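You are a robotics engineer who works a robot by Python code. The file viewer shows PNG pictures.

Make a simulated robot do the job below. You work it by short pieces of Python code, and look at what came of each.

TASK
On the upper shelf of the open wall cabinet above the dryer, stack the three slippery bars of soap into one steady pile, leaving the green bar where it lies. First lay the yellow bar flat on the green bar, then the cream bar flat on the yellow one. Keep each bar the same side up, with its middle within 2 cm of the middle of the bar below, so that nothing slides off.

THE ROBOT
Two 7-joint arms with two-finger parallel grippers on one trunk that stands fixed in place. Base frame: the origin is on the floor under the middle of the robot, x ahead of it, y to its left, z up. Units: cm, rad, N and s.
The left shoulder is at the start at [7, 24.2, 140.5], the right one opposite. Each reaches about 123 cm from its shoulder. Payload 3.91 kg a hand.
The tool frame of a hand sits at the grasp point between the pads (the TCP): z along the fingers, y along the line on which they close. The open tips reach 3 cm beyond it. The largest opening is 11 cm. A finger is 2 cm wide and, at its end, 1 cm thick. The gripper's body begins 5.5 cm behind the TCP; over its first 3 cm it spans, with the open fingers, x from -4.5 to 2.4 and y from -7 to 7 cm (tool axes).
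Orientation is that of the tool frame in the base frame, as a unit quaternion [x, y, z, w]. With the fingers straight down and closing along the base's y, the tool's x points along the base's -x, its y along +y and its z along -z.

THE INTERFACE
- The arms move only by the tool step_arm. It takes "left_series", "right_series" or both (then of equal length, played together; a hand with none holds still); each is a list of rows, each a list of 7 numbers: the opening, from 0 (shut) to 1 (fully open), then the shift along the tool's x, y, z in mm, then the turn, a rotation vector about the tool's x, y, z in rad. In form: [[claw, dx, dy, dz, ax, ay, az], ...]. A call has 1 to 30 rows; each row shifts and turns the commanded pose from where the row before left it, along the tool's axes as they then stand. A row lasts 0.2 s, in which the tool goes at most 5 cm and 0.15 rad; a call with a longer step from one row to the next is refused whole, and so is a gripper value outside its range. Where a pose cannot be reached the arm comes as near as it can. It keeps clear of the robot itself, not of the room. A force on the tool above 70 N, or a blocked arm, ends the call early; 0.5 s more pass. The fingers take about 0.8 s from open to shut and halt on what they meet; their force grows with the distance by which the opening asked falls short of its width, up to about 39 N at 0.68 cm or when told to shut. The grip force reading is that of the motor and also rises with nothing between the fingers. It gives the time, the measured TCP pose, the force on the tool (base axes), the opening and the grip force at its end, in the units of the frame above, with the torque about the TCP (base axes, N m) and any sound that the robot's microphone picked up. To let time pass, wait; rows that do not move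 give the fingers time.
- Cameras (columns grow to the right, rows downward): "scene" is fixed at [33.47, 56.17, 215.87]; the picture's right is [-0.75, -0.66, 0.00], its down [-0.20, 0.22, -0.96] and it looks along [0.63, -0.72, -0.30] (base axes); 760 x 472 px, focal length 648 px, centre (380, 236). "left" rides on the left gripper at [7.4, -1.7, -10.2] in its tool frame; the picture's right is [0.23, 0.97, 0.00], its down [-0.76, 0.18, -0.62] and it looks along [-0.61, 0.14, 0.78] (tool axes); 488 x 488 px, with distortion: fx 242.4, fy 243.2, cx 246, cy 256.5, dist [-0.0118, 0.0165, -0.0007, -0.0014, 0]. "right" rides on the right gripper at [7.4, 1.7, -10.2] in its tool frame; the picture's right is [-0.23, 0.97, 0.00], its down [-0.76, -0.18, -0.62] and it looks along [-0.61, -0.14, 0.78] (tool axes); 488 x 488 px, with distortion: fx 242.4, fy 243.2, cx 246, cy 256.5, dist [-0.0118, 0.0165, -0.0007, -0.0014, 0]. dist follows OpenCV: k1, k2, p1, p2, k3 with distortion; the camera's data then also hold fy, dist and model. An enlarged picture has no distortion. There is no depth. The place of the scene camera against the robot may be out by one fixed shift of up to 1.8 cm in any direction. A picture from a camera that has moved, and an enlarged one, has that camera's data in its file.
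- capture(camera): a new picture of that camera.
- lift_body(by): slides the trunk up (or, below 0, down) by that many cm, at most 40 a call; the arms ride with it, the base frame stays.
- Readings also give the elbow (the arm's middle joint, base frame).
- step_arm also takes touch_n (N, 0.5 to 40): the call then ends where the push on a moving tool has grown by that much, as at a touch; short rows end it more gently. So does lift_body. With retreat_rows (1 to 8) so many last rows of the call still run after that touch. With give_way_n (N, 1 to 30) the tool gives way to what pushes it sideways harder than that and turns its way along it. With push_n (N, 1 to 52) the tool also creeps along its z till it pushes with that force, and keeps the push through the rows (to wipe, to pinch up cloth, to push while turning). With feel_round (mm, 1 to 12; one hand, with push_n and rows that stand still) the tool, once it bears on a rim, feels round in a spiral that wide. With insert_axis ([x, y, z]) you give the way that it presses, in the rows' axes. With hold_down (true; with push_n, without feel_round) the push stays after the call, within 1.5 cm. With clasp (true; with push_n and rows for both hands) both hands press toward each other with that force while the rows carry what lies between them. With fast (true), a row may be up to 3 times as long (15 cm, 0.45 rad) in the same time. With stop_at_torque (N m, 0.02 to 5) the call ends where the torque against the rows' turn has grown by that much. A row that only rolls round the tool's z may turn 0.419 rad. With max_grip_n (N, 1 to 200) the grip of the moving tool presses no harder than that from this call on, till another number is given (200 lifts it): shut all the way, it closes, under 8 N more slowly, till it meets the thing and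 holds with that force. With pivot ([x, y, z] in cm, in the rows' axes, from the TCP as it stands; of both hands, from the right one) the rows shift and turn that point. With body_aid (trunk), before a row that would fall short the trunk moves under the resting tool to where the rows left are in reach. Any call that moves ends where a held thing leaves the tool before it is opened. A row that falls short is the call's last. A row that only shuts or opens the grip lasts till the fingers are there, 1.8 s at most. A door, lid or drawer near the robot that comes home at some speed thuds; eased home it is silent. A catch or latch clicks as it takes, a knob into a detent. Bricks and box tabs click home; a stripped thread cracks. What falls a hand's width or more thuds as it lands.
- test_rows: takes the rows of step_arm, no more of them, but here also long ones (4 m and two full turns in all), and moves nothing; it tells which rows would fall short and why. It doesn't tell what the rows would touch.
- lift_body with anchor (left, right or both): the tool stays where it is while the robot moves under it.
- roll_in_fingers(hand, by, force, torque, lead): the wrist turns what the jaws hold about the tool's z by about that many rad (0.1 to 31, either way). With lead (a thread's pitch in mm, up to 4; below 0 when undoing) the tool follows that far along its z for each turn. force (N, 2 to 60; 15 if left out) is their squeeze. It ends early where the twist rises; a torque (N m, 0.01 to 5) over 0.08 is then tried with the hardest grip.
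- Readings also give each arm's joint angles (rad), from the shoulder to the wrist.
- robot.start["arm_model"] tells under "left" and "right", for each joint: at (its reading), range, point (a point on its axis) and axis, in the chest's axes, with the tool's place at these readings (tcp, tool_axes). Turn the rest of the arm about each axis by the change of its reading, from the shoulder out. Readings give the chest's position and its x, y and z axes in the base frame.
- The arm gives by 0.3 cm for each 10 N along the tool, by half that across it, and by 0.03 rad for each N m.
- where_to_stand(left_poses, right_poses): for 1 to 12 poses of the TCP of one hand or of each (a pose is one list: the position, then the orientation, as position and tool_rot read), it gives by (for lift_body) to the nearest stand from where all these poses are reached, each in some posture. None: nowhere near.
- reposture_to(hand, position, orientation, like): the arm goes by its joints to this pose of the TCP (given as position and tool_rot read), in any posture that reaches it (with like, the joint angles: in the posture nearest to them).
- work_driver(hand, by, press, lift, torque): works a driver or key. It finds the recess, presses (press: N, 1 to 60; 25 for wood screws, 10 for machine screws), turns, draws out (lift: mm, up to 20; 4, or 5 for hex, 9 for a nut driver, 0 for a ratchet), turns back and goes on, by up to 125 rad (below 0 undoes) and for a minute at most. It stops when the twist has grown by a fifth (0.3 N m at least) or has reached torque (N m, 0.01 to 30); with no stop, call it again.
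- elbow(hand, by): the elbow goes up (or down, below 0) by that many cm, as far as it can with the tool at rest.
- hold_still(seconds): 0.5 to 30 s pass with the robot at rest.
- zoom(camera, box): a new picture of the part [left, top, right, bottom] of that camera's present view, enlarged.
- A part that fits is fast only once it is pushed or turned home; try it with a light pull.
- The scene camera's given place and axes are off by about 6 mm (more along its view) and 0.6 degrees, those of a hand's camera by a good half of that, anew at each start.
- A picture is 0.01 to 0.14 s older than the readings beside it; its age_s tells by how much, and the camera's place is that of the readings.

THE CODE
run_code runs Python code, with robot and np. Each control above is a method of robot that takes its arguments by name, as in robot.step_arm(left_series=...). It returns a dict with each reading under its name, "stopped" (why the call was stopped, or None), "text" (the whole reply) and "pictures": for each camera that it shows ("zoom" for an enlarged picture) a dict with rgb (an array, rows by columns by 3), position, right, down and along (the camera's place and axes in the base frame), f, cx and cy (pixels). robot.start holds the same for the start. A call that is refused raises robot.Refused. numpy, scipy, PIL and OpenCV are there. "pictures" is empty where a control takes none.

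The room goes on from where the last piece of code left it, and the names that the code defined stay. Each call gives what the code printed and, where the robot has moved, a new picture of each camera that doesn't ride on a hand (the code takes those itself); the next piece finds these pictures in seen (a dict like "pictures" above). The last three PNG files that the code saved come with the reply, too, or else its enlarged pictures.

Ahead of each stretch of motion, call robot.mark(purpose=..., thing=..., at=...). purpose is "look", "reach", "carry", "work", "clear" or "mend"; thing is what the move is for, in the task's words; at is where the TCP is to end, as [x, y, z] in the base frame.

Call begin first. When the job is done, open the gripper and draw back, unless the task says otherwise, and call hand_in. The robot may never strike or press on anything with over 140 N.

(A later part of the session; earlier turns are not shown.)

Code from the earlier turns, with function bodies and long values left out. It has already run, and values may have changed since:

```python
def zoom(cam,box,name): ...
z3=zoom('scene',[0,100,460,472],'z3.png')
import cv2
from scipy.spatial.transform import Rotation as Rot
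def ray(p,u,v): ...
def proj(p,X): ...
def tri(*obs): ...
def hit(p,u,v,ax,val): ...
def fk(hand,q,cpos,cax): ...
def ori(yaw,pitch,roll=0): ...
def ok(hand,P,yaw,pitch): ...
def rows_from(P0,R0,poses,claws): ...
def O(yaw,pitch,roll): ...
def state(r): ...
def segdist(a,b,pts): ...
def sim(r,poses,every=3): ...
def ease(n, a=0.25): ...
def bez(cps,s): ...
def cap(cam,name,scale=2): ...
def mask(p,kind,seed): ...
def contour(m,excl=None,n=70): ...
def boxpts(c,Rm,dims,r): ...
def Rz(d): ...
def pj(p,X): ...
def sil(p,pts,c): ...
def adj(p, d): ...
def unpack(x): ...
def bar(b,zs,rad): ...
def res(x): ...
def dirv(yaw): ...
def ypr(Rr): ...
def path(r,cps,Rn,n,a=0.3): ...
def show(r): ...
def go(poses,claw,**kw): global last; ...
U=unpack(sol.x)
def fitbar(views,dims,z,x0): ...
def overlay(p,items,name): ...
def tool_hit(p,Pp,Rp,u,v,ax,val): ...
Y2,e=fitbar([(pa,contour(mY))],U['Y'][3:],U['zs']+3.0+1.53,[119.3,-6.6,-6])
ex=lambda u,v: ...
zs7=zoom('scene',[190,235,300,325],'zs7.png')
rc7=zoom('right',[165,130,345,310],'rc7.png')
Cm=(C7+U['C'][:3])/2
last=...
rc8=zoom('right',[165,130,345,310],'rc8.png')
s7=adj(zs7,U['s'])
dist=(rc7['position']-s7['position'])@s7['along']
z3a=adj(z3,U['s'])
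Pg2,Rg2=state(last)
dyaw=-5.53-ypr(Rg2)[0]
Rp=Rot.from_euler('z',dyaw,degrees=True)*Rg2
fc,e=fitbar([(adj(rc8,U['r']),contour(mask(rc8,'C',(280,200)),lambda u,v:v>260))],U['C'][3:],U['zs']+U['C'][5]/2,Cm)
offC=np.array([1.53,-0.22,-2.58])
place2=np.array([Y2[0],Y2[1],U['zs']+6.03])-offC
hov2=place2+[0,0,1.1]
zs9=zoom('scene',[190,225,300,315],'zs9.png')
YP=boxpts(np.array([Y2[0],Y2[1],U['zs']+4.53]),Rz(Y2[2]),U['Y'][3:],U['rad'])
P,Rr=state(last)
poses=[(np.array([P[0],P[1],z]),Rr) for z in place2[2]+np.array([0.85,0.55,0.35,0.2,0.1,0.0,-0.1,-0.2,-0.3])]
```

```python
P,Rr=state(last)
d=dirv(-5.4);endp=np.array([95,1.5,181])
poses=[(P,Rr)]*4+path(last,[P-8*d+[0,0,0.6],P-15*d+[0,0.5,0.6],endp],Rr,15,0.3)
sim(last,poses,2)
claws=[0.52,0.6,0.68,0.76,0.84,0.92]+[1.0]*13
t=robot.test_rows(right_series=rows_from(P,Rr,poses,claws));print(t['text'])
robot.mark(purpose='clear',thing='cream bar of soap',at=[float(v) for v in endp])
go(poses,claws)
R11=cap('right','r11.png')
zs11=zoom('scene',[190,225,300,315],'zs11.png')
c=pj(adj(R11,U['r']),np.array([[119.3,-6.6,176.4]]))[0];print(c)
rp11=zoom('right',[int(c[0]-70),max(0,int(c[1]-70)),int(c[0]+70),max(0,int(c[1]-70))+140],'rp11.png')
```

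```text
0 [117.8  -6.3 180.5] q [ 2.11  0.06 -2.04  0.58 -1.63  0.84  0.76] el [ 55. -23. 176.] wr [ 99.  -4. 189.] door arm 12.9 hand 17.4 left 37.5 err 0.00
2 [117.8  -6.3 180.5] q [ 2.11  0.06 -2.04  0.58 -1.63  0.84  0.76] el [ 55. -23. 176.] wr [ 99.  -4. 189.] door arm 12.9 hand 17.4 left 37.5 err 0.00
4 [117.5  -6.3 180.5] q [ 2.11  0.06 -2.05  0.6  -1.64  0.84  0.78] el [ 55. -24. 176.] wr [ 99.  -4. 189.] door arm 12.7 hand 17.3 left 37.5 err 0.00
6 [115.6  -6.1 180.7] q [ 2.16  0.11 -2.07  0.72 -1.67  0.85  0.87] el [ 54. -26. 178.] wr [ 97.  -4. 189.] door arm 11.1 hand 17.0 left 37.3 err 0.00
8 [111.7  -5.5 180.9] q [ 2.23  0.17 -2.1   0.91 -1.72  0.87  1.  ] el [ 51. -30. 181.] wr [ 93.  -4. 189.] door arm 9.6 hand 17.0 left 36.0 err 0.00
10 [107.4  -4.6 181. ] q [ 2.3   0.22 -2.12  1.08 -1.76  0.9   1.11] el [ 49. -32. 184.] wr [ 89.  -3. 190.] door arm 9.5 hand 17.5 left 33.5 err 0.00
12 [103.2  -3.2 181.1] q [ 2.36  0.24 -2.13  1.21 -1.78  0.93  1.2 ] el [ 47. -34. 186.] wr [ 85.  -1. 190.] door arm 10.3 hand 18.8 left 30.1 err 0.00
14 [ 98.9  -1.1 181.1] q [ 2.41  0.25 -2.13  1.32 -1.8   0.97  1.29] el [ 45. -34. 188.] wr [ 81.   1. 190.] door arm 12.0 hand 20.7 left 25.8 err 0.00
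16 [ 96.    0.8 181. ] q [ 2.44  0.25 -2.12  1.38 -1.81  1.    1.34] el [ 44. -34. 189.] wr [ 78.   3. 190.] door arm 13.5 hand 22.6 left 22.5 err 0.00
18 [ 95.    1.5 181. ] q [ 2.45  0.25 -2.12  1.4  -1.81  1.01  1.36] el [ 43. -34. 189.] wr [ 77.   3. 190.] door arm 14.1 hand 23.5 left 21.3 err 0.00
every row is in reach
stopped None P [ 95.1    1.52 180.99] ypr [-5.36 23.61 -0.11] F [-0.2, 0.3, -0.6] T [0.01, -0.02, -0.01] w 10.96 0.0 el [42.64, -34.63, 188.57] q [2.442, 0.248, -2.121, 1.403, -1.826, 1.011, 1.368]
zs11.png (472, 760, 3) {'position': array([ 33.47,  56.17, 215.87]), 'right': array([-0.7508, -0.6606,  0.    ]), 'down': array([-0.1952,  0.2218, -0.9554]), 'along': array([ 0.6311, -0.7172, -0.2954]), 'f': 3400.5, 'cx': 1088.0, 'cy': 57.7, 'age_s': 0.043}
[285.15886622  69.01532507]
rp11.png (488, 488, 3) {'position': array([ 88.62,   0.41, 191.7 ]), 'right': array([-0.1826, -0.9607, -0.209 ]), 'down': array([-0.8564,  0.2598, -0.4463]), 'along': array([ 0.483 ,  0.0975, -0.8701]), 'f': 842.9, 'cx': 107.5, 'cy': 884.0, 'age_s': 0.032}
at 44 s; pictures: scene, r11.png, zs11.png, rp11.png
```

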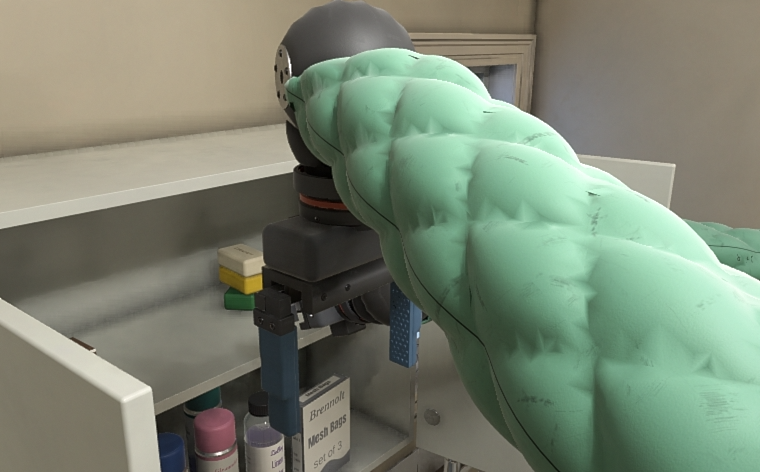

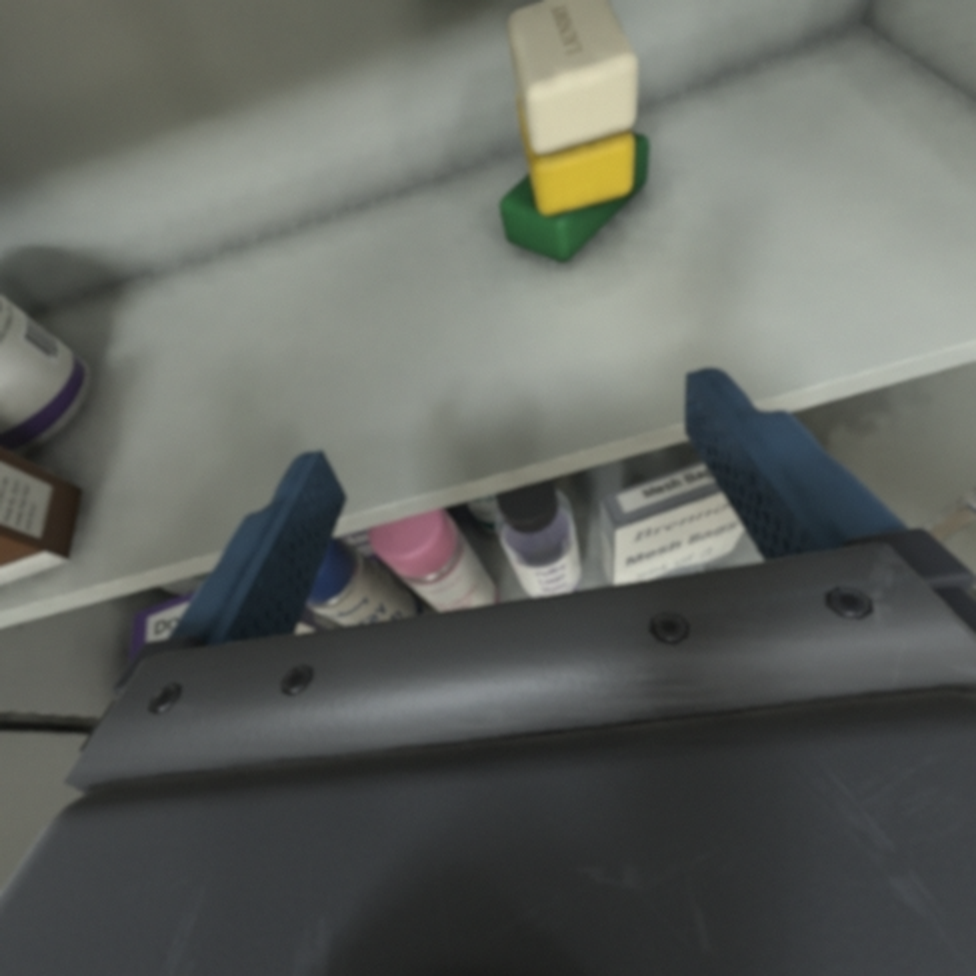

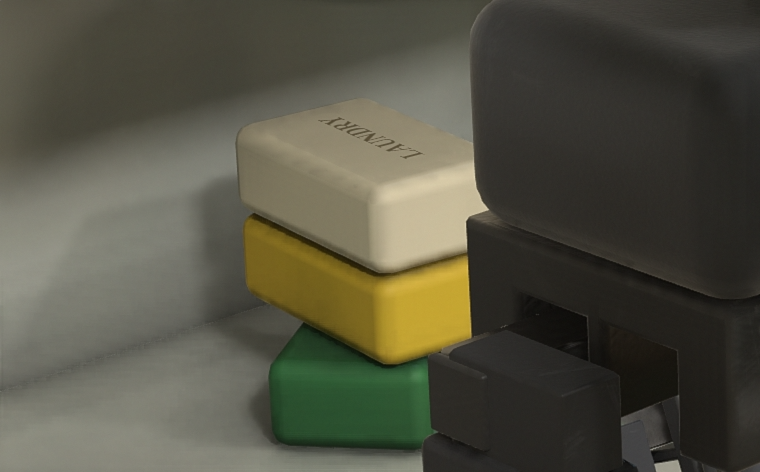

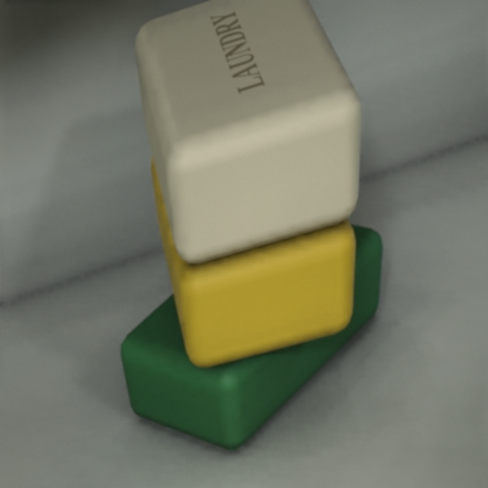

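```python
r=robot.hold_still(seconds=2);show(r)
zs12=zoom('scene',[190,225,300,315],'zs12.png')
g=lambda p:cv2.cvtColor(p['rgb'],cv2.COLOR_RGB2GRAY).astype(np.float32)
for nm,(a,b) in dict(cream=(90,230),yellow=(230,350),green=(350,460)).items():
    print(nm,'shift px',np.round(cv2.phaseCorrelate(g(zs11)[a:b,220:412].copy(),g(zs12)[a:b,220:412].copy())[0],2))
CP=boxpts(np.array([119.33,-6.51,U['zs']+7.6]),Rz(-6),U['Y'][3:],U['rad'])
items=[(bar(U['G'],U['zs'],U['rad']),(255,0,0)),(YP,(0,0,255)),(CP,(0,255,255))]
overlay(adj(zs12,U['s']),items,'zs12.png');overlay(adj(rp11,U['r']),items,'rp12.png')
print('brown box base',[hit(adj(R11,U['r']),u/2,v/2,2,U['zs']) for u,v in [(82,490),(68,559)]])
```

```text
stopped None P [ 95.08   1.52 181.  ] ypr [-5.36 23.61 -0.11] F [0.1, 0.0, -0.4] T [-0.01, 0.01, -0.01] w 10.96 0.0 el [42.71, -34.4, 189.1] q [2.442, 0.248, -2.121, 1.403, -1.826, 1.011, 1.368]
zs12.png (472, 760, 3) {'position': array([ 33.47,  56.17, 215.87]), 'right': array([-0.7508, -0.6606,  0.    ]), 'down': array([-0.1952,  0.2218, -0.9554]), 'along': array([ 0.6311, -0.7172, -0.2954]), 'f': 3400.5, 'cx': 1088.0, 'cy': 57.7, 'age_s': 0.043}
cream shift px [-0.02 -0.  ]
yellow shift px [0.   0.02]
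green shift px [-0.02  0.02]
brown box base [array([109.12,  27.28, 171.85]), array([104.36,  27.  , 171.85])]
at 46 s; pictures: scene, zs12.png, rp12.png
```

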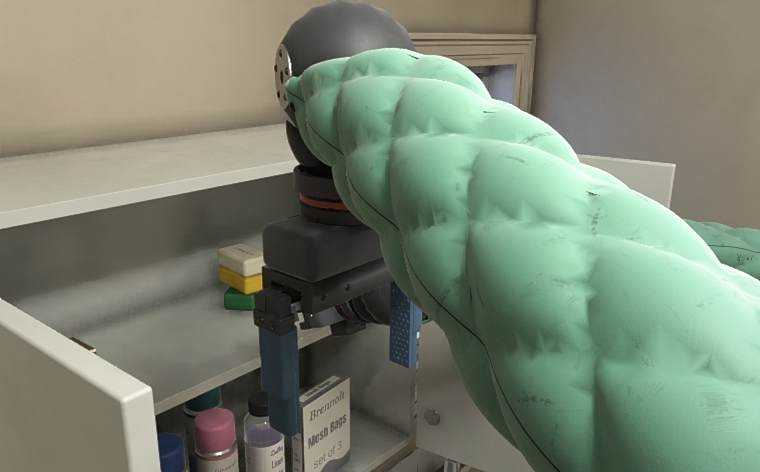

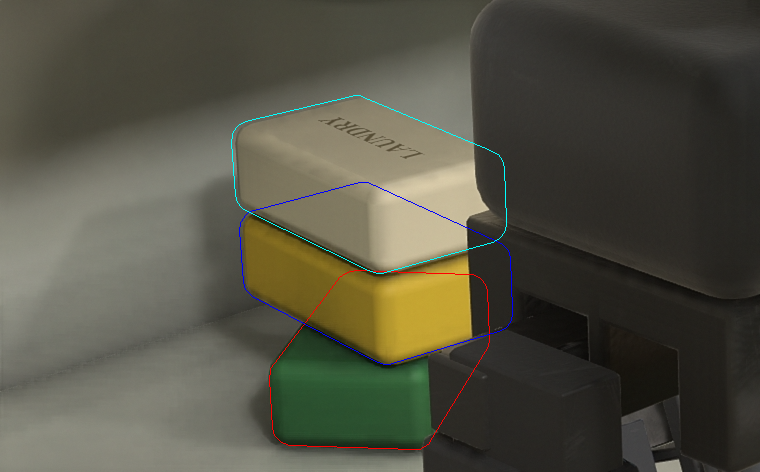

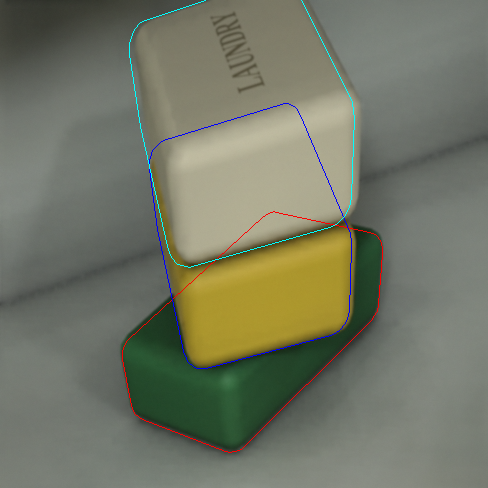

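Request:
hand_in()

```text
Handed in.
```

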